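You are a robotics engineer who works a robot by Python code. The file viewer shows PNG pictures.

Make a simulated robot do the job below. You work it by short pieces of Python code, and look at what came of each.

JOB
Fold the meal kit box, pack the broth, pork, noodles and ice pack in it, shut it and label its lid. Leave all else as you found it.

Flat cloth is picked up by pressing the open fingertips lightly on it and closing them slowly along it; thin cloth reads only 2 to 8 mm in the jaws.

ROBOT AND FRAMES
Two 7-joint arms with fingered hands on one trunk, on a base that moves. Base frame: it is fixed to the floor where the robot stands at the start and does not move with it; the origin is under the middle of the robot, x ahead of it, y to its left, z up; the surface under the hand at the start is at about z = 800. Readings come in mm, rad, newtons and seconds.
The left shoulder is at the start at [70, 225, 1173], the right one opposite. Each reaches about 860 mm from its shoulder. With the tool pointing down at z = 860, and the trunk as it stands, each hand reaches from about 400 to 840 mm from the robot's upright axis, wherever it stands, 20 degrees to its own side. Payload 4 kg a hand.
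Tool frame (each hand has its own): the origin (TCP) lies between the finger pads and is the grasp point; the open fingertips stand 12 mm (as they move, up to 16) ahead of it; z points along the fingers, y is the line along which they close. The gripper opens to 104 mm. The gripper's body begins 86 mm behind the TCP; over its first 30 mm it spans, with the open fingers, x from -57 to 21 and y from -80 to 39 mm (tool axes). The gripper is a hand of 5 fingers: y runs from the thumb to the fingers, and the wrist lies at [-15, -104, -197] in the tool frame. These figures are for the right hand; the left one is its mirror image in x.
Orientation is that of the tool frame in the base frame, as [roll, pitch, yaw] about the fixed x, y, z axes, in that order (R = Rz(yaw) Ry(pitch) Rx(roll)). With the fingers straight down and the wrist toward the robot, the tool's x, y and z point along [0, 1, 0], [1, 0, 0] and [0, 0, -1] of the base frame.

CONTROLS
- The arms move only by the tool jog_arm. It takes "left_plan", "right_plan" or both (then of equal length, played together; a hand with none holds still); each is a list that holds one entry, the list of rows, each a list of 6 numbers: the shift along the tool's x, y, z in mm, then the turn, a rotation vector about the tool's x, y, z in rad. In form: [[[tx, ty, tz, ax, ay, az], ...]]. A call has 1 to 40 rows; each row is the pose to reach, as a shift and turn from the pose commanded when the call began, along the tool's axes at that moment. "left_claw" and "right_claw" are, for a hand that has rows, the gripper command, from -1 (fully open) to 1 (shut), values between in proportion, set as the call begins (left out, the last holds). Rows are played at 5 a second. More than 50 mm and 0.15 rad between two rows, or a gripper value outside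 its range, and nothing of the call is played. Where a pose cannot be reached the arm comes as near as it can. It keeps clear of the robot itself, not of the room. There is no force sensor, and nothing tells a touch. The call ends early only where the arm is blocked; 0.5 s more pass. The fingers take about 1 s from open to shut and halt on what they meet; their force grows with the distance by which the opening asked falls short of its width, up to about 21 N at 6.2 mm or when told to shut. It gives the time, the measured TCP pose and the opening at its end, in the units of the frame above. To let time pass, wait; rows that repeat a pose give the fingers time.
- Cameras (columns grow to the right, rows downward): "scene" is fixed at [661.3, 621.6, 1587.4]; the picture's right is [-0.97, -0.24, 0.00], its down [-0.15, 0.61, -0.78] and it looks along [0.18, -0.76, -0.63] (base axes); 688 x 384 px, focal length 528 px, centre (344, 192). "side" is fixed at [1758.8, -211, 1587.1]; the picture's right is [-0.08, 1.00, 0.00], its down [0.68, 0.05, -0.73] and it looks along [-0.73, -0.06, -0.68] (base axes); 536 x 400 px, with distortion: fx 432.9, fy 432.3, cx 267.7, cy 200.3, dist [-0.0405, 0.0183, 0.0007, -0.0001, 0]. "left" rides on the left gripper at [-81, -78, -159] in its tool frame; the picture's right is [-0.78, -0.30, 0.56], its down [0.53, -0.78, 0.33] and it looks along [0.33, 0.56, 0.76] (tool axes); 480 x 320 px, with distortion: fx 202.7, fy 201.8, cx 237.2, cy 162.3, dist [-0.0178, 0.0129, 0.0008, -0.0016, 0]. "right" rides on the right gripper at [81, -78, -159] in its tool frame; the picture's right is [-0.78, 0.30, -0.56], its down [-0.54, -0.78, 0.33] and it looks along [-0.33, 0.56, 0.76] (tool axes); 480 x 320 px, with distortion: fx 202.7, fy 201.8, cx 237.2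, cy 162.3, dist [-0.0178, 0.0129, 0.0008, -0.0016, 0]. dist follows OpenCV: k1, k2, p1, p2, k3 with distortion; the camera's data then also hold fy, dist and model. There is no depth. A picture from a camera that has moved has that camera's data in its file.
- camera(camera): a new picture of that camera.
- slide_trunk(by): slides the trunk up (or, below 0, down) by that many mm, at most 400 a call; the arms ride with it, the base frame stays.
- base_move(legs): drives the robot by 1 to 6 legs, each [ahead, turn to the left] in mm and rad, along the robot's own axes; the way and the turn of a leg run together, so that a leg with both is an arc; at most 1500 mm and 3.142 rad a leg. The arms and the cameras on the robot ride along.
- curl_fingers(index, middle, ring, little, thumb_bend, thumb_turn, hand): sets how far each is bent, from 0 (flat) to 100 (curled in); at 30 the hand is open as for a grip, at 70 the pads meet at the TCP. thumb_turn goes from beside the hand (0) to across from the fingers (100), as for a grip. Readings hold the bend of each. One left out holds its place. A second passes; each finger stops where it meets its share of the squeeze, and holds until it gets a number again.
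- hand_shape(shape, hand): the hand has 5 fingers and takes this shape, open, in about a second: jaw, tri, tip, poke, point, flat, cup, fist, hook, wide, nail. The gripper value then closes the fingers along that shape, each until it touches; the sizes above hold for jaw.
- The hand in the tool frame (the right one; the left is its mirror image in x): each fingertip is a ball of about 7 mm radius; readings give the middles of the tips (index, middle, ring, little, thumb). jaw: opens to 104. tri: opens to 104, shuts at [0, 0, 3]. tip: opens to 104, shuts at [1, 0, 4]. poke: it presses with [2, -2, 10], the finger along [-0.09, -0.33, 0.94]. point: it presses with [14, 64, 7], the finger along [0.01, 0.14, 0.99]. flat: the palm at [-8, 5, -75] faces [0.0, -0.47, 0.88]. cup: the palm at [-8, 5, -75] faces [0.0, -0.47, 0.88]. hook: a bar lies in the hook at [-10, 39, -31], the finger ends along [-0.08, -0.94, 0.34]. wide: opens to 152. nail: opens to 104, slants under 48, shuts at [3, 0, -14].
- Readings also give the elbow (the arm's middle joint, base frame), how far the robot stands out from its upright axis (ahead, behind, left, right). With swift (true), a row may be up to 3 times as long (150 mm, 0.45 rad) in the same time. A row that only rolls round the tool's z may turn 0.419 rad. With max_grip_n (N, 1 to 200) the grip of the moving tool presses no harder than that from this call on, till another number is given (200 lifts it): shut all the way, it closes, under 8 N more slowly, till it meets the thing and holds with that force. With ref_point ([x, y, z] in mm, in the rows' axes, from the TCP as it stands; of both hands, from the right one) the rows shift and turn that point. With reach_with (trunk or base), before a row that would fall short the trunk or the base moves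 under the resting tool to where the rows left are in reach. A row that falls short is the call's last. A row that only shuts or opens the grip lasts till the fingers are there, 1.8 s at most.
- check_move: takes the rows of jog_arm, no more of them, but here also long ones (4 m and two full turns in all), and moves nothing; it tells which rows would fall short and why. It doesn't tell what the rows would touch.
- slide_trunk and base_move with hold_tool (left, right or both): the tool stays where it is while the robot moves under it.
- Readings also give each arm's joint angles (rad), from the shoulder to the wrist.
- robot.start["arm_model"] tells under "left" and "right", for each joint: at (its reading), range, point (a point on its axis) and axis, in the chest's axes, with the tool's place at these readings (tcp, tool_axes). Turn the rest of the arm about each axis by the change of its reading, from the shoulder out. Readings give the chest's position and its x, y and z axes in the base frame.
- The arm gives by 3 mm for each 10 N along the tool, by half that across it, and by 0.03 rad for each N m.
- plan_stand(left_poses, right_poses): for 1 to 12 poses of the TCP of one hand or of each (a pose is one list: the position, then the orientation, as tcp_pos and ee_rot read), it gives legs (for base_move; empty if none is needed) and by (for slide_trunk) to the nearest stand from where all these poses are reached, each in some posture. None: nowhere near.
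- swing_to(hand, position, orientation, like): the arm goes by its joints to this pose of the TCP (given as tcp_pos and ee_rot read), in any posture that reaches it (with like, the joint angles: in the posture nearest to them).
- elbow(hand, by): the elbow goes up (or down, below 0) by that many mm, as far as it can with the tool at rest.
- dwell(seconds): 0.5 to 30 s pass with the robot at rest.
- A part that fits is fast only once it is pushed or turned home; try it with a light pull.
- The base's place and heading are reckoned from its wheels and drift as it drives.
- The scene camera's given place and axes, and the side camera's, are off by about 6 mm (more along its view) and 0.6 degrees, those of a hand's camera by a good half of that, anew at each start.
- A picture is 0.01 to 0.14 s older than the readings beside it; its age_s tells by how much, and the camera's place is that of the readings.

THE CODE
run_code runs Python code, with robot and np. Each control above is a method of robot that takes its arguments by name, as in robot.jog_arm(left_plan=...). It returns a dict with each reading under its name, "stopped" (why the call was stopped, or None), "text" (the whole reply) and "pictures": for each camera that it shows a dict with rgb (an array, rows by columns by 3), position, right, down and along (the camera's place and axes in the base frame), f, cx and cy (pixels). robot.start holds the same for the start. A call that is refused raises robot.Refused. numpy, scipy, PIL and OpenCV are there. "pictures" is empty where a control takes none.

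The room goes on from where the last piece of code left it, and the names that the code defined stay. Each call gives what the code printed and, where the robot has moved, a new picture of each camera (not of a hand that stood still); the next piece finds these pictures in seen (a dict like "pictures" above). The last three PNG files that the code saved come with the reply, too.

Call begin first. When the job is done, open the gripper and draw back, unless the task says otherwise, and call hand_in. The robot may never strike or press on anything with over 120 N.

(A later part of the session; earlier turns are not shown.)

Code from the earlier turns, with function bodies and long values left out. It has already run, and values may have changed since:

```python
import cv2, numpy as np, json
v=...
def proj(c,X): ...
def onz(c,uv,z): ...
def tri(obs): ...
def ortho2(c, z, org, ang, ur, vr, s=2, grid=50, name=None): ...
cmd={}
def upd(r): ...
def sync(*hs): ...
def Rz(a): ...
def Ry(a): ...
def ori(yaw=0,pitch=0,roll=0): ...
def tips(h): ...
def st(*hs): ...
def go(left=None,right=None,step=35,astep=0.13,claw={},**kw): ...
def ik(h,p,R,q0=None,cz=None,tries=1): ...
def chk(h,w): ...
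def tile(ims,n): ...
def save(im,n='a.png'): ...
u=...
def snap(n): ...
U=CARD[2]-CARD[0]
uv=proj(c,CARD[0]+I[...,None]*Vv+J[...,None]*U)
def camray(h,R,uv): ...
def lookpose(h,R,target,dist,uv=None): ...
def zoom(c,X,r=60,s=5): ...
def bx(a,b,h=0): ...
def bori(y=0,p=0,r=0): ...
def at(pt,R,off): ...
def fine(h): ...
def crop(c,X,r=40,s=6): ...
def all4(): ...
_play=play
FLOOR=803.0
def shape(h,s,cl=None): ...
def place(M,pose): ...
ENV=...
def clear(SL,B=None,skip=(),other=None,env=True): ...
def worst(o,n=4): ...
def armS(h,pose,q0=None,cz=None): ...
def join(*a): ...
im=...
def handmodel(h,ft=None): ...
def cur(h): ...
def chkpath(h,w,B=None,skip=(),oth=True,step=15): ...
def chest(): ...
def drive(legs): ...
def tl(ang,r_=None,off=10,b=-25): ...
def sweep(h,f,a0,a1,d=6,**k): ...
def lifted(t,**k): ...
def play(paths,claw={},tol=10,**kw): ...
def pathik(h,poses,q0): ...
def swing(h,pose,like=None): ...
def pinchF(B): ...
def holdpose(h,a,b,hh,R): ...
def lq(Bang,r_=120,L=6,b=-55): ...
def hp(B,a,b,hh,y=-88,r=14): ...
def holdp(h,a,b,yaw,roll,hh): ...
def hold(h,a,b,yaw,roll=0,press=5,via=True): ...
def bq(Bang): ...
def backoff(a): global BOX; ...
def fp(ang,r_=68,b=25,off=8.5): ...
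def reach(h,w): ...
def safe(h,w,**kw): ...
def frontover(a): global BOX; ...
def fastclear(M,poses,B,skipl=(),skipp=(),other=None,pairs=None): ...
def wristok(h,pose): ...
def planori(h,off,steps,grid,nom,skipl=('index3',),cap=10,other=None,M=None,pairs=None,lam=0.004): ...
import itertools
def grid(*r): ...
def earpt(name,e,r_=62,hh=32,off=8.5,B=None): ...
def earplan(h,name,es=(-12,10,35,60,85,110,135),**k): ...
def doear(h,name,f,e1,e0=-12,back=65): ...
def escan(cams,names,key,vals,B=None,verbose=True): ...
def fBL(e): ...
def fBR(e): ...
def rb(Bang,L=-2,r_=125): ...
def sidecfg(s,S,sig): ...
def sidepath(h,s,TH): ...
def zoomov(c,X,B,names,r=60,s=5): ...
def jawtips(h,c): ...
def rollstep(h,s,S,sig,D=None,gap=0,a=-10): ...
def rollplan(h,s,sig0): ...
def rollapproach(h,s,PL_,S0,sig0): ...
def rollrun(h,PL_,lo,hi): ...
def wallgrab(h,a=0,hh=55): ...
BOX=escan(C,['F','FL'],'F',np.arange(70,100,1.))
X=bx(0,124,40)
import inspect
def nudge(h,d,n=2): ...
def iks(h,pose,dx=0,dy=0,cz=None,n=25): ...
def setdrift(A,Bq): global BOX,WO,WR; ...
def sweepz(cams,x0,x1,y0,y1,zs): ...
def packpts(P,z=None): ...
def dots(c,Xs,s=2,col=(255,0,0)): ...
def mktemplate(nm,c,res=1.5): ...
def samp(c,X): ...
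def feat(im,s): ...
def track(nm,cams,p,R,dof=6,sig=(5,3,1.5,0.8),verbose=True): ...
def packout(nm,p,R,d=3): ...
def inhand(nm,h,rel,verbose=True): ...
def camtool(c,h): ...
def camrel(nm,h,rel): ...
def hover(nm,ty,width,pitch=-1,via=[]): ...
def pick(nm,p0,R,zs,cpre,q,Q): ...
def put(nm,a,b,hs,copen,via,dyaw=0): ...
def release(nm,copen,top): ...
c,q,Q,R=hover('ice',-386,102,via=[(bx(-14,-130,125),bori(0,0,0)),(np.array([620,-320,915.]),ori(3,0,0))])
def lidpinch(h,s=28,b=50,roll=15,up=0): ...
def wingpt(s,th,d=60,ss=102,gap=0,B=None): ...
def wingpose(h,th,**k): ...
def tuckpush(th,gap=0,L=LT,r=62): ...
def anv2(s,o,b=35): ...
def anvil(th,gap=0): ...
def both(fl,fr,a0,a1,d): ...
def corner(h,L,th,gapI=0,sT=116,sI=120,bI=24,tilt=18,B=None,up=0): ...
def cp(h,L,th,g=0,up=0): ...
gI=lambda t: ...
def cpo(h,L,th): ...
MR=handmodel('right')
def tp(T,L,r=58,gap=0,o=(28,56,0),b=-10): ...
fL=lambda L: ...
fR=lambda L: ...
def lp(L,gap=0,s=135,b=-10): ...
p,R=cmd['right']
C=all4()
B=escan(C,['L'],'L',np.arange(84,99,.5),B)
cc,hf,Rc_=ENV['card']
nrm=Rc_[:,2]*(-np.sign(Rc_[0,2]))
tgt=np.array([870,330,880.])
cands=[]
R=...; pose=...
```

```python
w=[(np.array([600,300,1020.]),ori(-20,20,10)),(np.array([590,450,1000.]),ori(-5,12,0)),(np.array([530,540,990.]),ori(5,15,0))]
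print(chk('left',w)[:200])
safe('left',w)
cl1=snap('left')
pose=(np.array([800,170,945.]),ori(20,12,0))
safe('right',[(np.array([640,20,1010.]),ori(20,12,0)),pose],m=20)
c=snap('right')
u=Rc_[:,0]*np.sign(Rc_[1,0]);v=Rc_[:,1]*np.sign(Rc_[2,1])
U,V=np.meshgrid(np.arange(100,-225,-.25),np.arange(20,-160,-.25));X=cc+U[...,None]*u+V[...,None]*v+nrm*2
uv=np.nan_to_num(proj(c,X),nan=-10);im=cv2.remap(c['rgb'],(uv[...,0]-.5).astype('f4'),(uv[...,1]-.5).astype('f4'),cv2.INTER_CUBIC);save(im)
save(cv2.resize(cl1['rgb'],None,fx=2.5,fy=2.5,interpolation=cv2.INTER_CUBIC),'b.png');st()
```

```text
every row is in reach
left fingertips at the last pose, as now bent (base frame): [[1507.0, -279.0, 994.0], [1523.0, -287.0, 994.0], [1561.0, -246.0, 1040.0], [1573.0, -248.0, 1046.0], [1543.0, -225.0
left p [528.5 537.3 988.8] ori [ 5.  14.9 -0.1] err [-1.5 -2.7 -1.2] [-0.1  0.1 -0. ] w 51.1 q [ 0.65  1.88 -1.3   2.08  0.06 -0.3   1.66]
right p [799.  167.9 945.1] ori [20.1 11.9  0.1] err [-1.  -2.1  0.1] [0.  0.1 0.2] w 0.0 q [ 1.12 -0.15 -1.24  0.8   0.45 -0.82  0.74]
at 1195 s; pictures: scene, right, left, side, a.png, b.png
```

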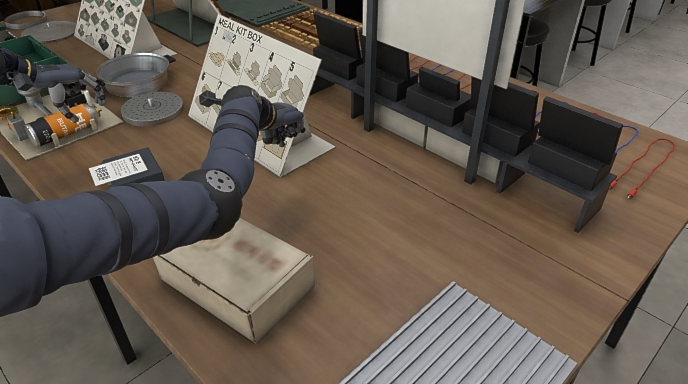

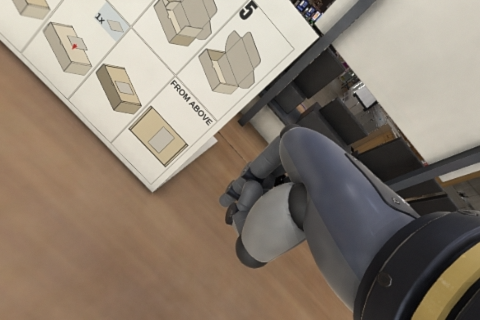

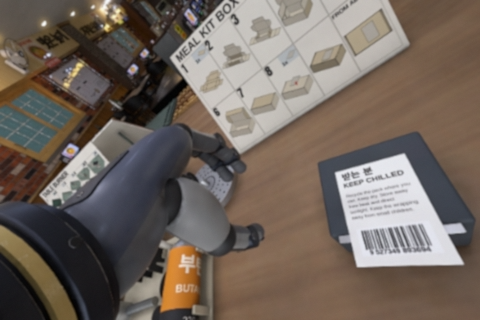

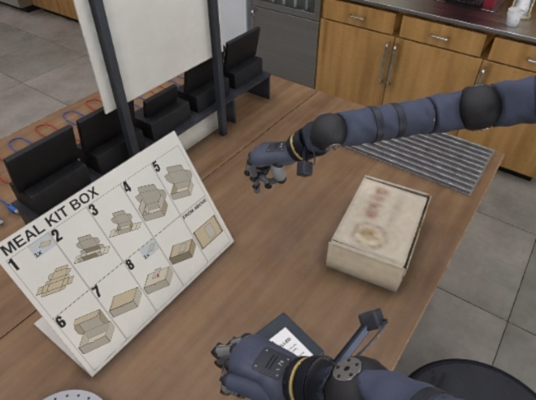

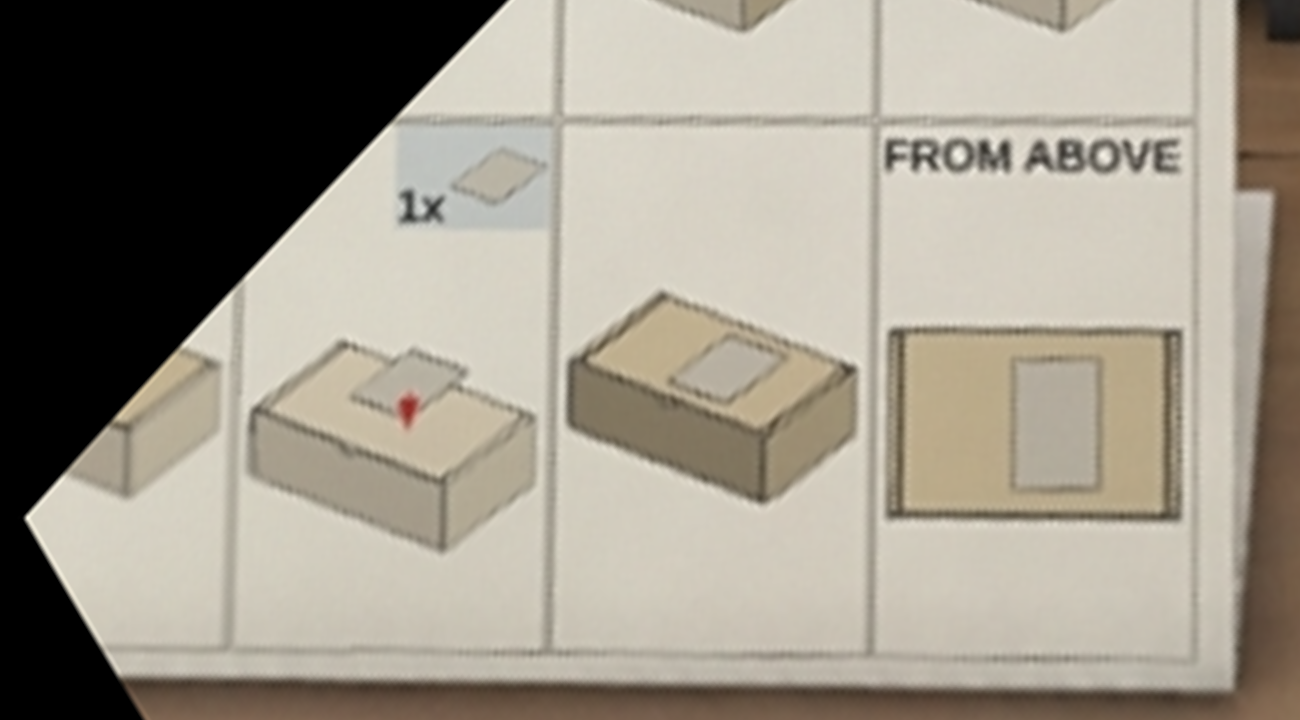

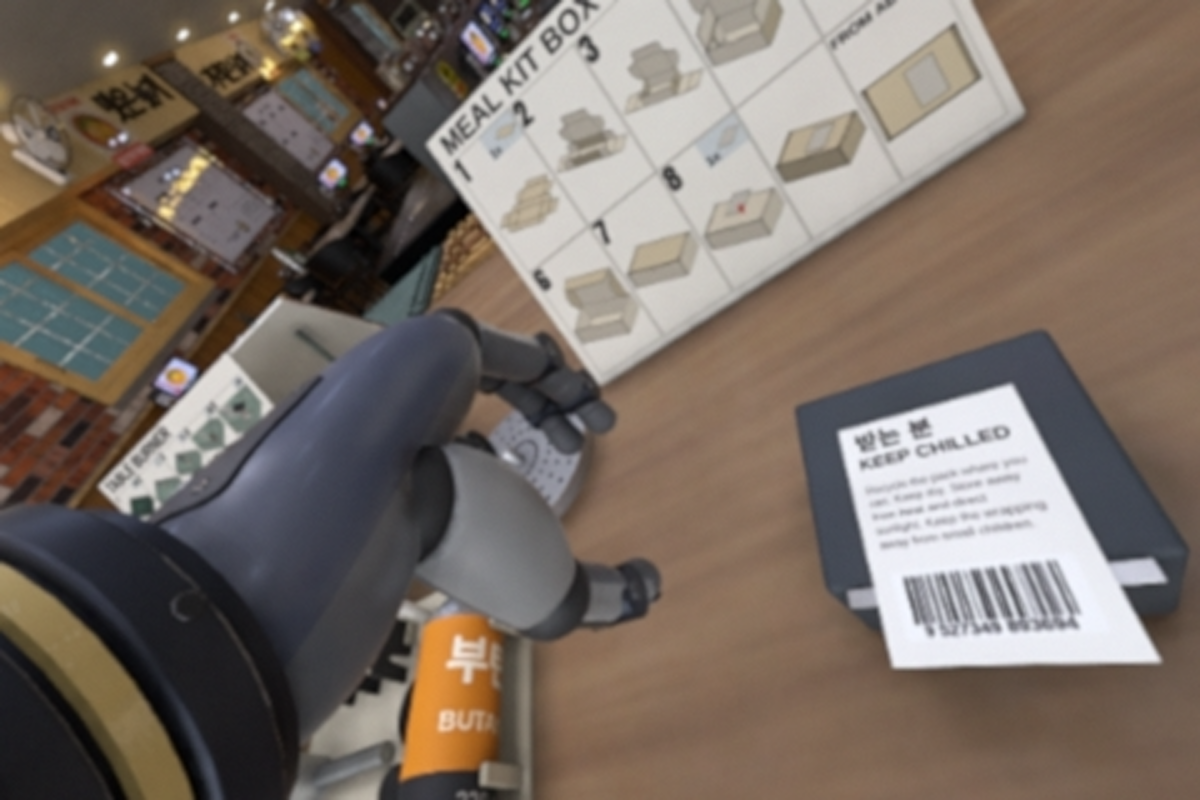

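```python
tgt=np.array([495,435,872.])
def views(h,tgt,dist,uvs,ys,ps,rs,M,mn=25):
    out=[];O=cur('left' if h=='right' else 'right')
    for y,p_,r,uv in itertools.product(ys,ps,rs,uvs):
        R=ori(y,p_,r);pose=lookpose(h,R,tgt,dist,uv=uv)
        if not wristok(h,pose): continue
        cl=min(clear(place(M,pose),BOX,(),O).values())
        if cl>mn:
            ray_=camray(h,R,uv);out.append((round(float(np.degrees(np.arcsin(-ray_[2])))),round(float(np.degrees(np.arctan2(ray_[1],ray_[0])))),y,p_,r,uv,round(cl),pose))
    return out
o=views('right',tgt,210,[(130,130)],(20,40,60,80,100),(0,20,40,60),(-20,0,20,40),MR)
for x in sorted(o,key=lambda x:x[0]):
    e,q,_=ik('right',*x[-1]);print(x[:-1],x[-1][0].round(),e,q)
```

```text
(2, 30, 40, 60, -20, (130, 130), 39) [508. 322. 887.] 0.0 [ 0.57 -0.33 -1.92  1.04 -1.12 -1.34  1.8 ]
(3, 28, 20, 60, 0, (130, 130), 41) [504. 321. 869.] 0.0 [ 0.47 -0.35 -1.84  0.94 -1.21 -1.33  1.98]
(18, 47, 20, 40, 20, (130, 130), 29) [529. 328. 850.] 0.0 [ 0.57 -0.16 -1.65  1.2  -0.91 -0.85  1.96]
(22, 10, 20, 40, -20, (130, 130), 48) [477. 327. 908.] 35.2 [ 0.32 -0.37 -1.57  1.25 -1.05 -1.44  1.25]
(22, 29, 20, 40, 0, (130, 130), 40) [505. 321. 880.] 0.0 [ 0.64 -0.31 -1.81  1.25 -0.66 -1.34  1.68]
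(22, 30, 40, 40, -20, (130, 130), 41) [515. 328. 908.] 0.0 [ 0.65 -0.31 -1.74  1.29 -0.71 -1.26  1.32]
(22, 50, 60, 40, -20, (130, 130), 27) [551. 341. 908.] 0.0 [ 0.62 -0.16 -1.51  1.32 -0.7  -0.7   1.12]
(35, 52, 20, 20, 20, (130, 130), 32) [522. 325. 853.] 0.0 [ 0.52 -0.18 -1.39  1.32 -0.34 -0.86  1.39]
(42, 7, 20, 20, -20, (130, 130), 52) [492. 333. 924.] 53.4 [ 0.61 -0.37 -1.57  1.39 -0.44 -1.59  1.1 ]
(42, 31, 20, 20, 0, (130, 130), 39) [509. 322. 890.] 0.0 [ 0.71 -0.34 -1.61  1.32 -0.25 -1.35  1.38]
(42, 27, 40, 20, -20, (130, 130), 44) [527. 338. 924.] 9.7 [ 0.75 -0.37 -1.57  1.31 -0.25 -1.32  0.96]
(42, 47, 60, 20, -20, (130, 130), 37) [558. 355. 924.] 0.0 [ 0.92 -0.31 -1.6   1.26  0.01 -0.93  0.79]
(42, 67, 80, 20, -20, (130, 130), 37) [582. 381. 924.] 0.0 [ 1.07 -0.31 -1.65  1.07  0.45 -0.48  0.4 ]
(51, 63, 20, 0, 20, (130, 130), 36) [517. 323. 858.] 0.0 [ 0.68 -0.24 -1.36  1.27  0.19 -1.05  1.22]
(61, 37, 20, 0, 0, (130, 130), 38) [516. 325. 897.] 11.7 [ 0.94 -0.37 -1.57  1.24  0.33 -1.37  1.29]
(61, 20, 40, 0, -20, (130, 130), 35) [542. 351. 934.] 51.3 [ 1.03 -0.37 -1.57  1.27  0.32 -1.35  0.84]
(61, 40, 60, 0, -20, (130, 130), 46) [568. 372. 934.] 41.1 [ 1.09 -0.37 -1.57  1.16  0.47 -1.05  0.51]
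at 1195 s; pictures: none, as the robot has not moved
```

```python
R=ori(25,35,20);pose=lookpose('right',R,tgt,240,uv=(130,130));print(pose[0])
w=[(np.array([620,180,1000.]),ori(22,20,10)),(pose[0]+[0,0,90],R),pose]
print(chk('right',w)[:200],worst(chkpath('right',w),3))
safe('right',w,m=12)
cr1=snap('right');save(zoom(cr1,tgt,100,7));st('right')
```

```text
[519.66930809 307.99875785 861.64082395]
every row is in reach
right fingertips at the last pose, as now bent (base frame): [[1340.0, -129.0, 862.0], [1314.0, -99.0, 894.0], [1297.0, -93.0, 894.0], [1283.0, -89.0, 895.0], [1330.0, -101.0, 89 wrist/F:45 wrist/SL:45 wrist/FL:46
right p [520.3 310.1 863.5] ori [25.1 35.  19.9] err [0.6 2.1 1.9] [-0.  -0.   0.1] w 0.0 q [ 0.56 -0.05 -1.56  1.4  -0.7  -0.76  1.7 ]
at 1198 s; pictures: scene, right, side, a.png
```

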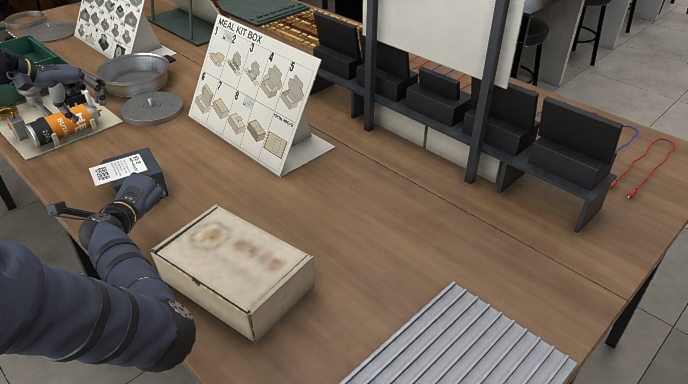

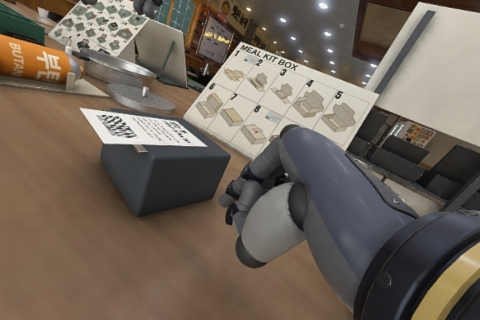

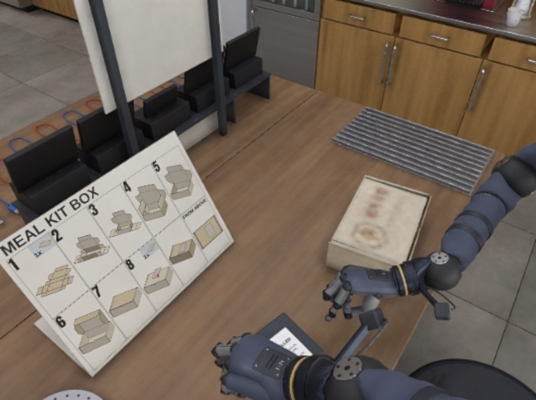

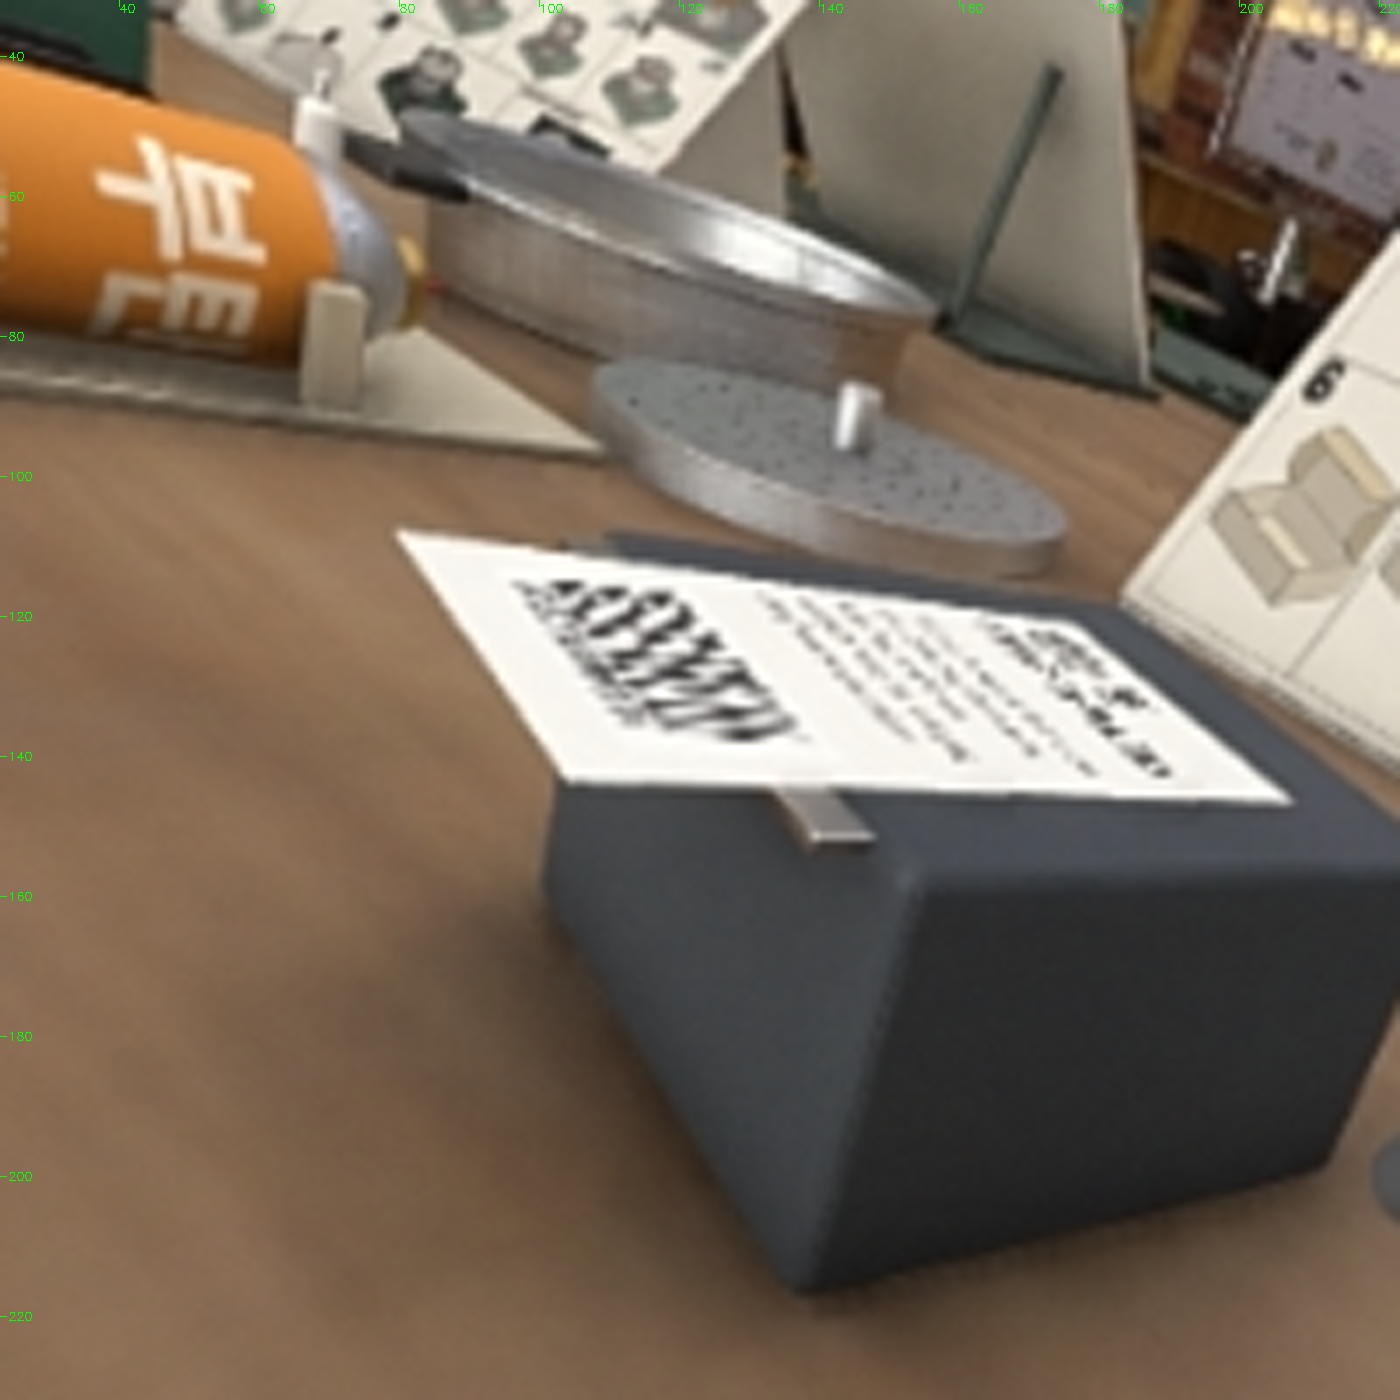

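```python
u0=proj(cr1,tgt).astype(int)-100;print(u0)
pr_={'NL':(398,530),'NR':(563,780),'FR':(1293,803),'FL':(1070,620),'barF':(812,840),'barB':(874,836)}
pl_={'NL':(893,667),'NR':(1161,661),'FR':(1012,384),'FL':(839,431),'barF':(1168,582),'barB':(1152,558)}
LC={}
for k in pr_:
    X,r=tri([(cr1,u0+np.array(pr_[k])/7),(cl1,np.array(pl_[k])/2.5)]);LC[k]=X;print(k,X.round(1),r,onz(cl1,np.array(pl_[k])/2.5,876.5).round(1))
ax=(LC['FL']+LC['FR']-LC['NL']-LC['NR'])/2;print(np.linalg.norm(ax),np.degrees(np.arctan2(ax[1],ax[0])),np.linalg.norm(LC['NL']-LC['NR']),np.linalg.norm(LC['FL']-LC['FR']))
ax/=np.linalg.norm(ax);print('bar',(LC['barF']-LC['NR'])@ax,(LC['barB']-LC['NR'])@ax)
```

```text
[23 32]
NL [476.7 484.1 875.9] [1.1, 1.1] [475.5 484.4 876.5]
NR [460.2 409.4 875.2] [0.8, 0.8] [459.2 410.  876.5]
FR [572.6 384.  874.9] [1.1, 1.1] [570.7 385.1 876.5]
FL [587.8 458.8 876.5] [0.5, 0.5] [587.3 459.1 876.5]
barF [481.2 392.3 873.8] [1.1, 1.1] [479.5 393.5 876.5]
barB [489.2 390.8 874.2] [1.2, 1.2] [487.5 392.  876.5]
114.61590746970883 -12.787128145719006 76.52173388891512 76.39274485785107
bar 24.28448323194025 32.4072846765794
at 1198 s; pictures: none, as the robot has not moved
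```

```python
p,R=cmd['right'];safe('right',[(p+[0,0,110],R),(np.array([600,60,1020.]),ori(20,20,10)),(np.array([600,-200,1020.]),ori(10,10,0))],m=10)
LY=-12.8;LN=np.array([468.5,446.8,875.7])
TL_=shape('left','tri',0.45);ML=handmodel('left');print(TL_.tolist())
def labgrip(dy=0,al=0,back=0,dz=0,inn=11.5):
    R=ori(LY+dy,90-al,0);return at(LN+Rz(LY)@[inn,0,dz]-Rz(LY+dy)@[back,0,0],R,[0,0,3.5])
def laypose(dy=0,al=24,up=0):
    Rl=Rz(BOX['yaw'])@Ry(al);far=bx(57.5,-19,80+up);P=far-Rl@[115-11.5,0,0]
    return at(P,Rl@ori(dy,90,0),[0,0,3.5])
for dx in(0,-120):
  for cz in(1180,1080):
    for dy in(0,-20):
        a=iks('left',labgrip(dy),dx=dx,cz=cz,n=12);b=iks('left',laypose(dy),dx=dx,cz=cz,n=12);print(dx,cz,dy,a[:1],'\n      ',b[:1])
print(worst(clear(place(ML,labgrip()),BOX,('label',)),4));print(worst(clear(place(ML,laypose()),BOX),4))
```

```text
[[-8.9, 21.1, 4.0], [8.4, 21.8, 3.9], [25.2, -6.4, -55.6], [36.5, -8.2, -62.2], [0.1, -22.7, 2.8]]
0 1180 0 [(np.float64(0.61), array([-0.54,  0.33,  0.4 ,  1.55, -0.01,  1.19,  0.62]), array([ 33., 386., 905.]))] 
       [(np.float64(0.43), array([ 0.08,  0.03, -1.24,  1.83, -1.67, -1.41,  1.34]), array([207., 261., 851.]))]
0 1180 -20 [(np.float64(0.58), array([-0.46,  0.56,  0.29,  1.35, -0.01,  1.43,  0.83]), array([ 73., 451., 923.]))] 
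       [(np.float64(0.52), array([-0.18,  0.12, -0.96,  1.99, -1.79, -0.84,  1.63]), array([126., 292., 854.]))]
0 1080 0 [(np.float64(0.23), array([-0.35,  1.53, -0.86,  1.9 ,  1.29,  1.78, -0.29]), array([ 184.,  598., 1048.]))] 
       [(np.float64(0.28), array([-0.01, -0.12, -1.13,  2.05,  1.46,  1.22, -2.12]), array([178., 211., 755.]))]
0 1080 -20 [(np.float64(0.68), array([-0.38,  0.28,  0.74,  1.7 , -0.44,  1.27,  1.36]), array([ 74., 375., 783.]))] 
       [(np.float64(0.27), array([ 0.03,  0.11, -1.11,  2.24, -1.42, -1.02,  1.18]), array([194., 288., 751.]))]
-120 1180 0 [(np.float64(0.9), array([-0.23,  0.5 ,  0.14,  1.34,  0.16,  1.08,  0.47]), array([ 12., 431., 895.]))] 
       [(np.float64(0.48), array([ 0.52,  0.08, -1.33,  1.62, -1.27, -1.53,  1.48]), array([223., 270., 896.]))]
-120 1180 -20 [(np.float64(0.63), array([-0.06,  0.72, -0.11,  1.07,  0.19,  1.38,  0.72]), array([ 65., 485., 930.]))] 
       [(np.float64(0.66), array([ 0.45,  0.26, -1.25,  1.77,  1.85,  1.17, -1.42]), array([202., 333., 892.]))]
-120 1080 0 [(np.float64(0.76), array([-0.39,  0.8 ,  0.08,  1.7 ,  0.63,  0.91,  0.2 ]), array([-10., 508., 861.]))] 
       [(np.float64(0.43), array([ 0.57,  0.03, -1.21,  1.84, -1.2 , -1.5 ,  1.18]), array([238., 255., 806.]))]
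-120 1080 -20 [(np.float64(0.92), array([-0.2 ,  0.67,  0.25,  1.46, -0.01,  1.09,  0.95]), array([ 26., 480., 827.]))] 
       [(np.float64(0.51), array([ 0.86,  0.32, -1.48,  2.  , -0.91, -1.49,  1.59]), array([300., 347., 873.]))]
thumb3/disp:-7 wrist/table:1 thumb2/disp:8 index3/disp:12
thumb2/L:9 thumb3/L:10 thumb2/F:10 thumb2/T:11
at 1206 s; pictures: scene, right, left, side
```

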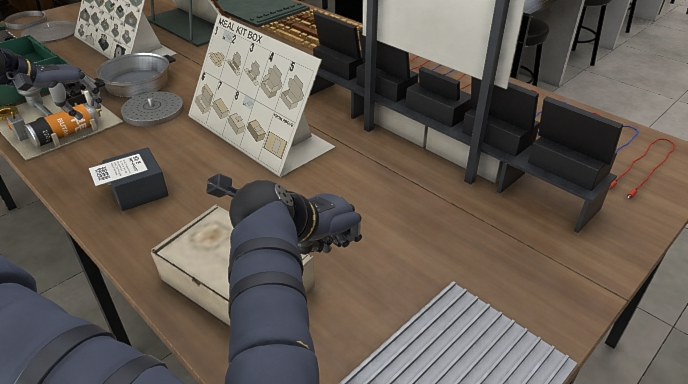

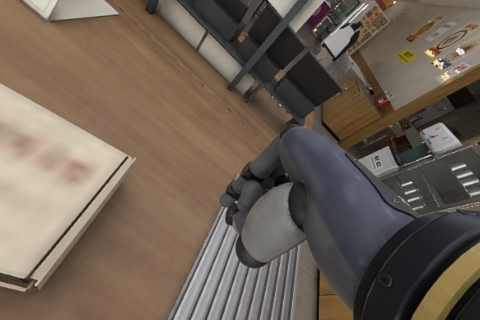

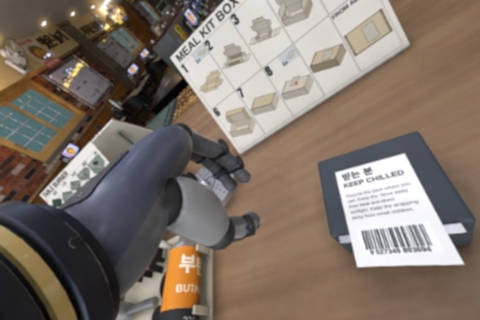

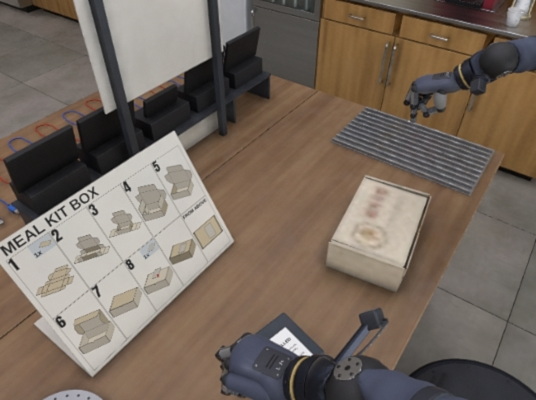

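```python
drive([[-110,0]])
p,R=cmd['left'];safe('left',[(p+[0,0,100],R)])
p,R=cmd['right'];safe('right',[(np.array([520,-130,1110.]),ori(10,0,0))])
upd(robot.slide_trunk(by=-100));sync()
C=all4()
def lidortho(c,z=880.5,s=3): return ortho2(c,z,(BOX['x'],BOX['y']),np.radians(BOX['yaw']),(-110,110),(-150,150),s=s,grid=20)
save(tile([lidortho(c) for c in(C[0],C[1],C[3])],2));st();print(chest()[0])
```

```text
drive None [  -9.4   48.2 1275.1] -1.4
left p [419.5 540.4 989.7] ori [ 5.  14.9 -0.1] err [0. 0. 0.] [0. 0. 0.] w 27.3 q [ 0.38  2.17 -0.93  2.15  0.4  -0.17  1.58]
right p [ 519.  -130.7 1009.1] ori [ 9.9  0.1 -0.2] err [0. 0. 0.] [0. 0. 0.] w 0.0 q [ 1.33  0.87 -1.18  2.05  1.02 -1.44  0.91]
[ -11.57210516   47.81232387 1174.6       ]
at 1213 s; pictures: scene, right, left, side, a.png
```

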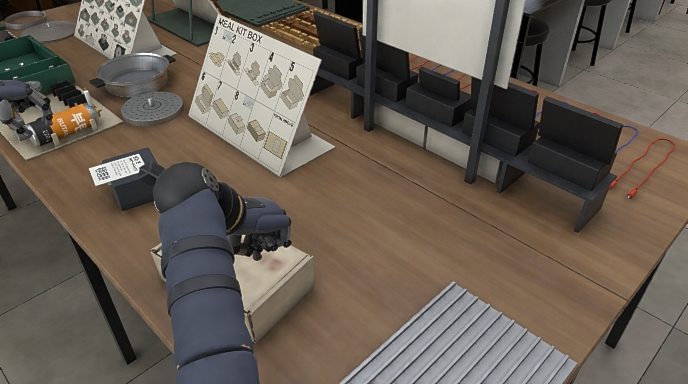

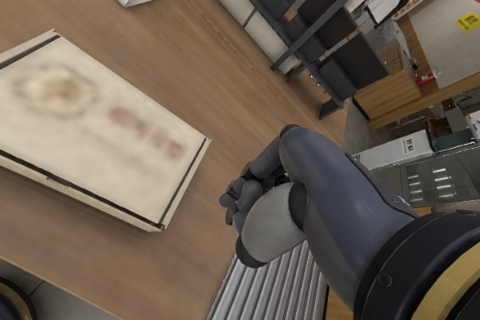

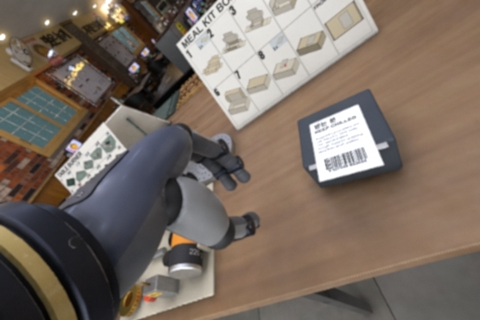

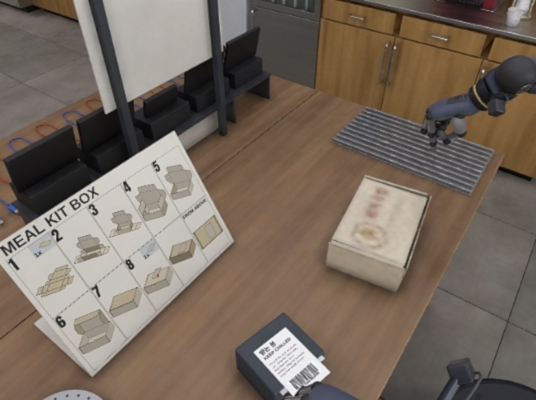

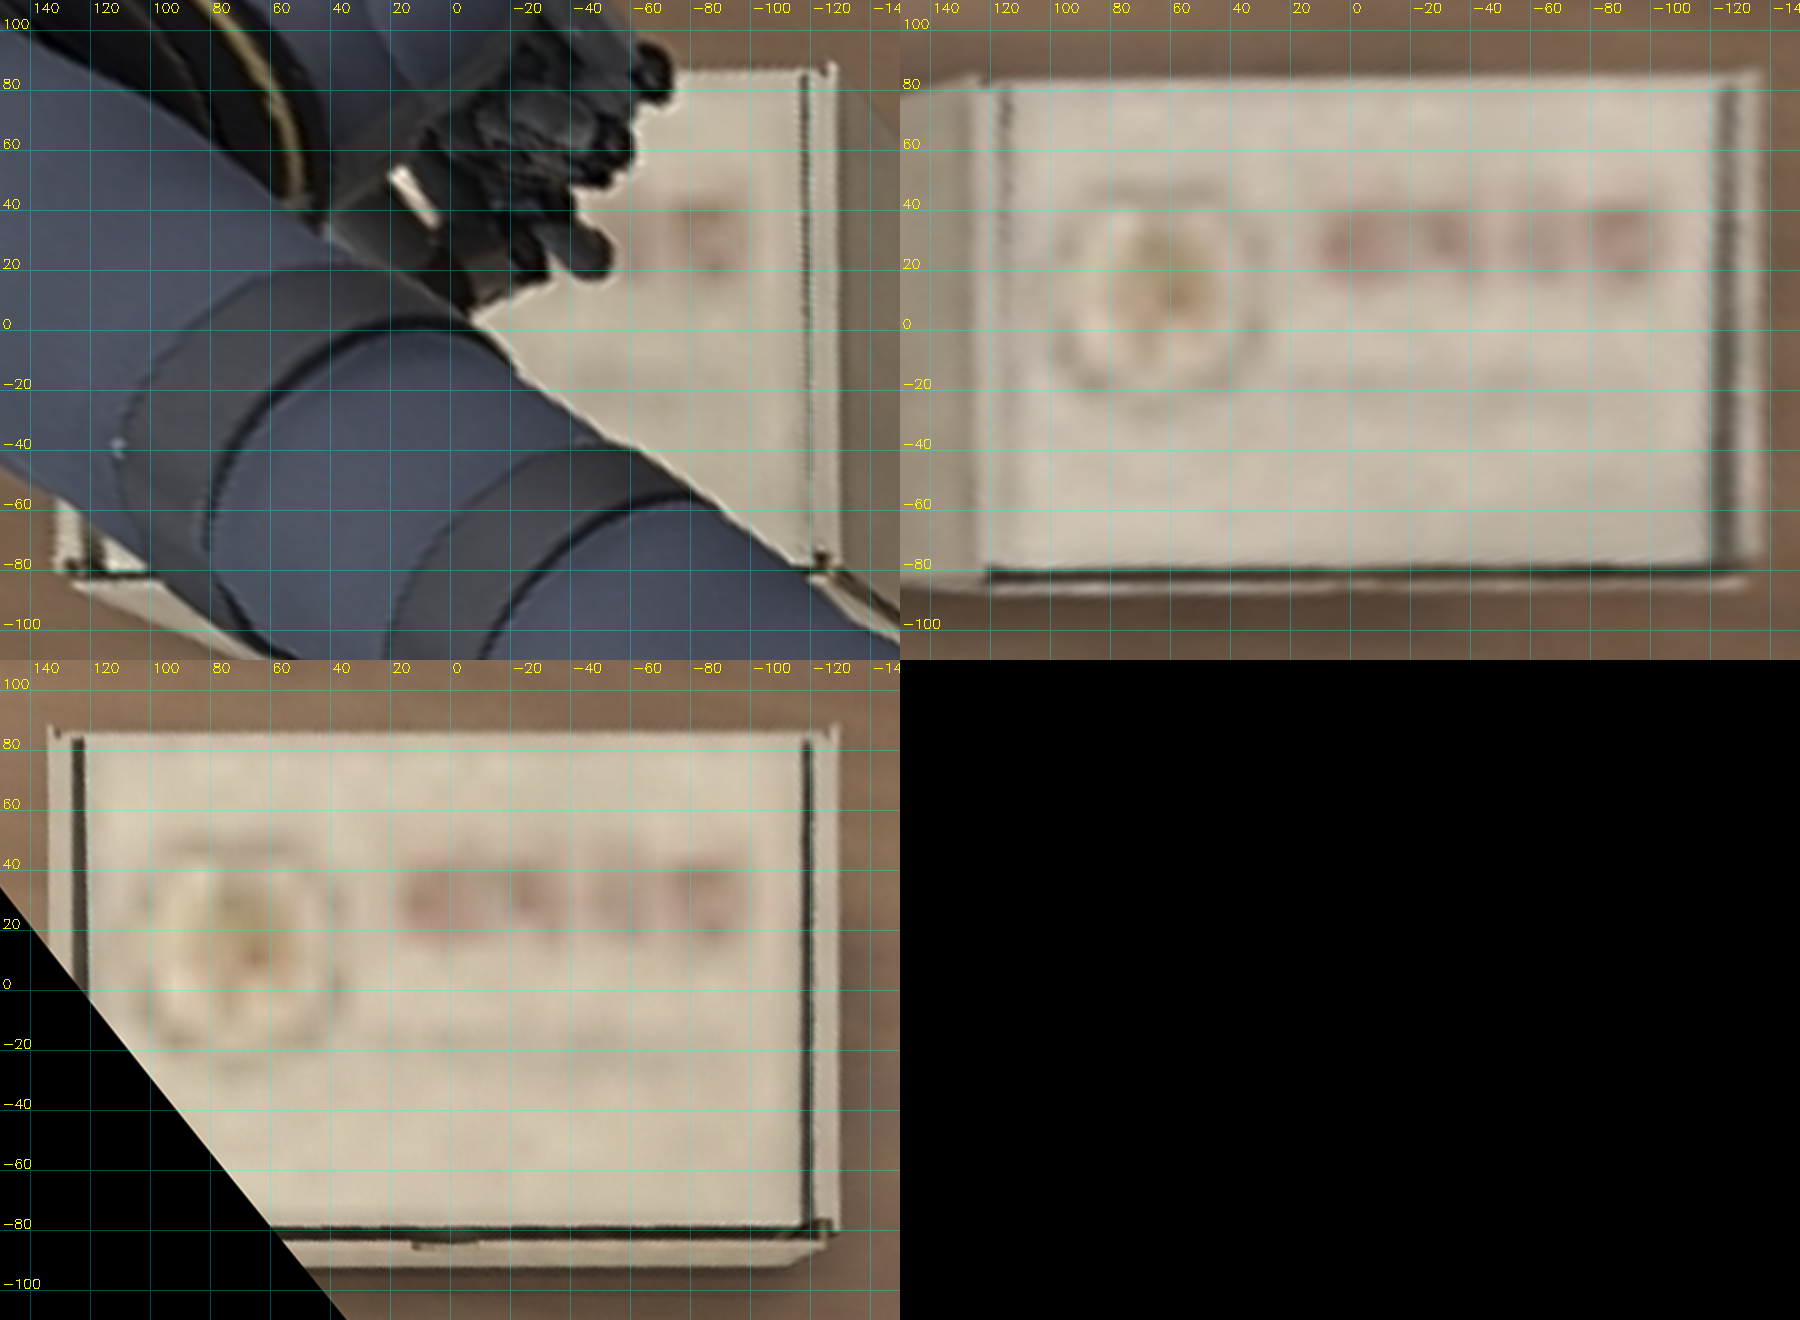

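```python
DY=-12;AL=11
ENV['disp']=(LN+Rz(LY)@[33+53,0,0]+[0,0,-38.5],np.array([53.,62,37.5]),Rz(LY))
pf=(np.array([350,490,985.]),ori(LY+DY,72,0))
e,q,el=ik('left',*pf,q0=[-0.2,0.6,0.1,1.6,0.1,1.0,0.6]);print(e,q,el)
for pose in(labgrip(DY,AL,60,20),labgrip(DY,AL)):
    e2,q2,A=armS('left',pose,q0=q);print(e2,q2,worst(clear(join(place(ML,pose),A),BOX,('label',)),4))
if e<1.5: swing('left',pf,like=q)
print(chk('left',[labgrip(DY,AL,70,40),labgrip(DY,AL,40,0),labgrip(DY,AL)])[:200])
```

```text
0.0 [-0.88  0.6   0.77  1.89 -0.1   0.9   1.12] [[-125.  474.  995.]
 [ 157.  596.  947.]]
0.0 [-0.45  0.54  0.45  1.53 -0.19  1.05  0.97] thumb2/table:55 thumb1/table:55 thumb3/table:55 wrist/table:69
0.0 [-0.26  0.5   0.33  1.43 -0.27  1.01  0.94] thumb3/disp:18 wrist/table:19 middle3/disp:20 index3/disp:22
Traceback (most recent call last):
  File "code204", line 7, in <module>
    if e<1.5: swing('left',pf,like=q)
              ~~~~~^^^^^^^^^^^^^^^^^^
  File "code59", line 4, in swing
    r=upd(robot.swing_to(hand=h,position=(WR@pose[0]+WO).tolist(),orientation=rpy(WR@pose[1]).tolist(),**k));sync(h);print('swing',r['stopped']);st(h)
          ~~~~~~~~~~~~~~^^^^^^^^^^^^^^^^^^^^^^^^^^^^^^^^^^^^^^^^^^^^^^^^^^^^^^^^^^^^^^^^^^^^^^^^^^^^^^^^^^^
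Refused: it found no way there; nothing moved
at 1213 s; pictures: scene, side
```

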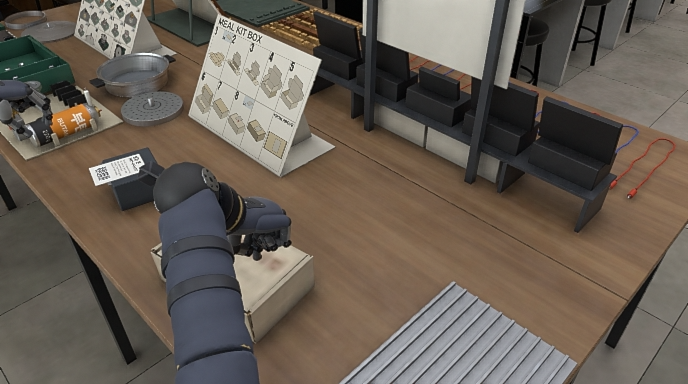

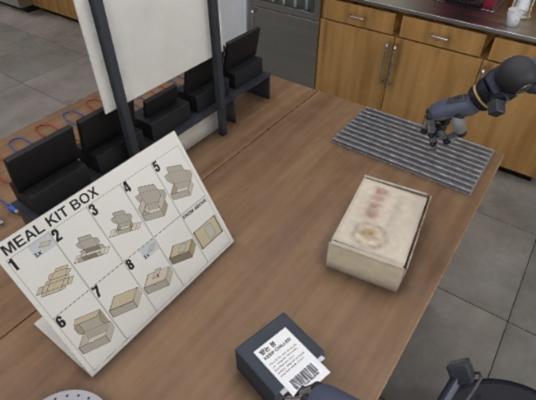

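```python
r=upd(robot.elbow(hand='left',by=-350));print(r['stopped']);st('left')
w=[(np.array([430,520,1000.]),ori(-10,45,0)),(np.array([410,490,965.]),ori(LY+DY,70,0)),labgrip(DY,AL,70,40)]
t=chk('left',w+[labgrip(DY,AL,40,0),labgrip(DY,AL)]);print(t[:300])
if t.startswith('every'): safe('left',w,m=10);st('left')
```

```text
None
left p [420.  541.4 988. ] ori [ 4.9 14.8 -0.1] err [ 0.5  1.  -1.7] [-0.   0.1 -0.1] w 27.3 q [ 2.23  2.06 -2.07  2.15  1.13 -0.94  0.3 ]
every row is in reach
left fingertips at the last pose, as now bent (base frame): [[1465.0, -158.0, 895.0], [1475.0, -173.0, 896.0], [1537.0, -150.0, 878.0], [1549.0, -155.0, 879.0], [1478.0, -160.0, 852.0]]
left p [412.8 473.6 913.5] ori [-25.7  79.1   0.9] err [-0.2 -1.4 -2.9] [ 0.1 -0.2 -0. ] w 27.3 q [ 1.08  1.48 -2.26  1.62  1.25  1.62  0.04]
at 1220 s; pictures: scene, left, side
```

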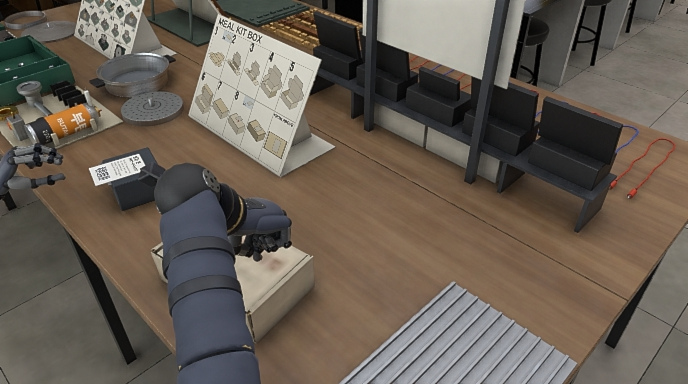

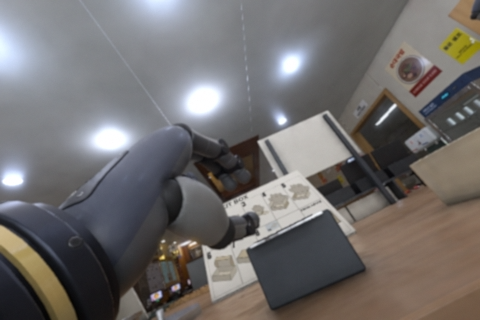

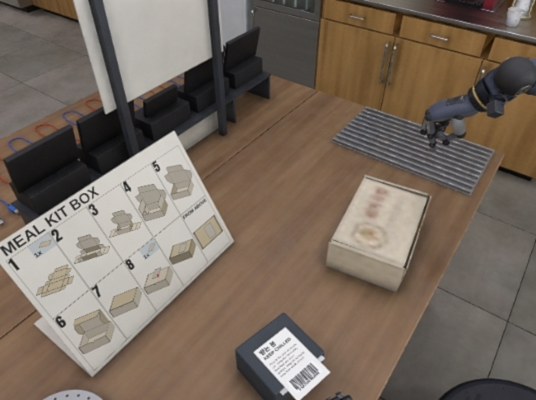

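```python
r=upd(robot.elbow(hand='left',by=-300));print(r['stopped']);st('left');print(ik('left',*cmd['left'])[2])
safe('left',[labgrip(DY,AL,40,0)],m=5,floor=795) if False else None
FLOOR_=FLOOR
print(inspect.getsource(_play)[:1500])
```

```text
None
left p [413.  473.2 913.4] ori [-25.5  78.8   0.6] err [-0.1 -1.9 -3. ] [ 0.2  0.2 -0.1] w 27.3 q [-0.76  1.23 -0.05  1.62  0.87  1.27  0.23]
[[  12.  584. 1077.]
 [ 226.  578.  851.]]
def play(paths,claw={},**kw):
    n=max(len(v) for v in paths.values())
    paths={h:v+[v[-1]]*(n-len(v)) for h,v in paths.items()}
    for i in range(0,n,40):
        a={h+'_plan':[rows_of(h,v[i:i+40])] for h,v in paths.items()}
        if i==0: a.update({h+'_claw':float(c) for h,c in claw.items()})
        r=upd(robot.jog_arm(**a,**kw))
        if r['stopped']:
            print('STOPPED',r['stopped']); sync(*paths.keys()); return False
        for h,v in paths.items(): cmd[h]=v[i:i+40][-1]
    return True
at 1223 s; pictures: scene, side
```

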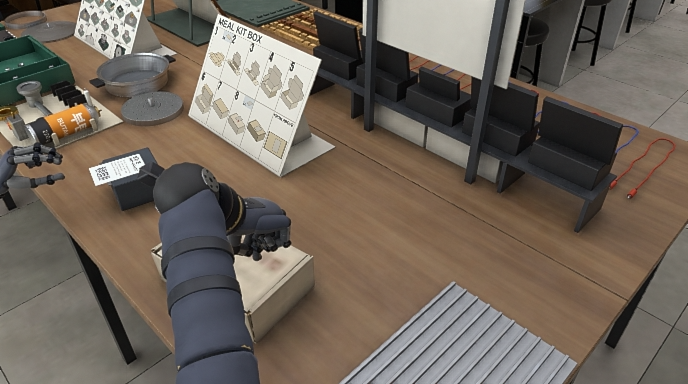

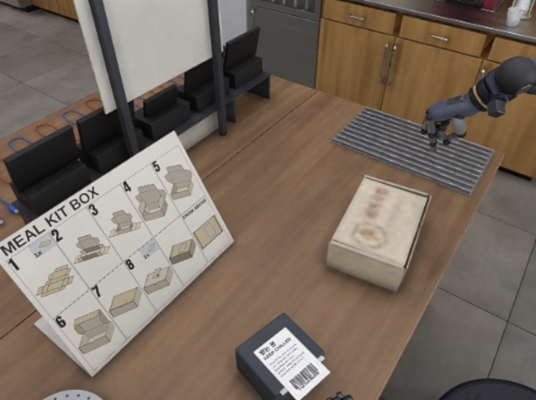

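```python
r=upd(robot.elbow(hand='left',by=-130));st('left')
safe('left',[labgrip(DY,AL,40,0)],m=5);fine('left')
def labpts(P,R,n=20):
    k=np.array([[0,38.2,0],[0,-38.2,0],[115,-38.2,0],[115,38.2,0],[0,38.2,0]]);return np.vstack([np.linspace(k[i],k[i+1],n) for i in range(4)])@R.T+P
C=all4();print(tips('left')[[0,1,4]].round(1).tolist())
im=dots(C[2],[labpts(LN,Rz(LY))],5)[700:1500,900:1900]
im2=dots(C[0],[labpts(LN,Rz(LY)),tips('left')],6)[750:1350,200:1200]
save(np.vstack([im,im2]));st('left')
```

```text
left p [413.  473.2 913.5] ori [-25.5  79.    0.9] err [-0.1 -1.9 -2.9] [ 0.2 -0.1  0.2] w 27.3 q [-0.57  0.66  0.41  1.62  0.02  1.    0.85]
[[444.3, 451.4, 897.1], [451.6, 467.1, 897.7], [439.2, 463.4, 854.3]]
left p [440.7 462.7 877.1] ori [-23.4  78.8  -1.5] err [0.4 0.3 0.7] [-0.2  0.3 -0. ] w 27.3 q [-0.43  0.64  0.29  1.48 -0.01  1.03  0.81]
at 1226 s; pictures: scene, left, side, a.png
```

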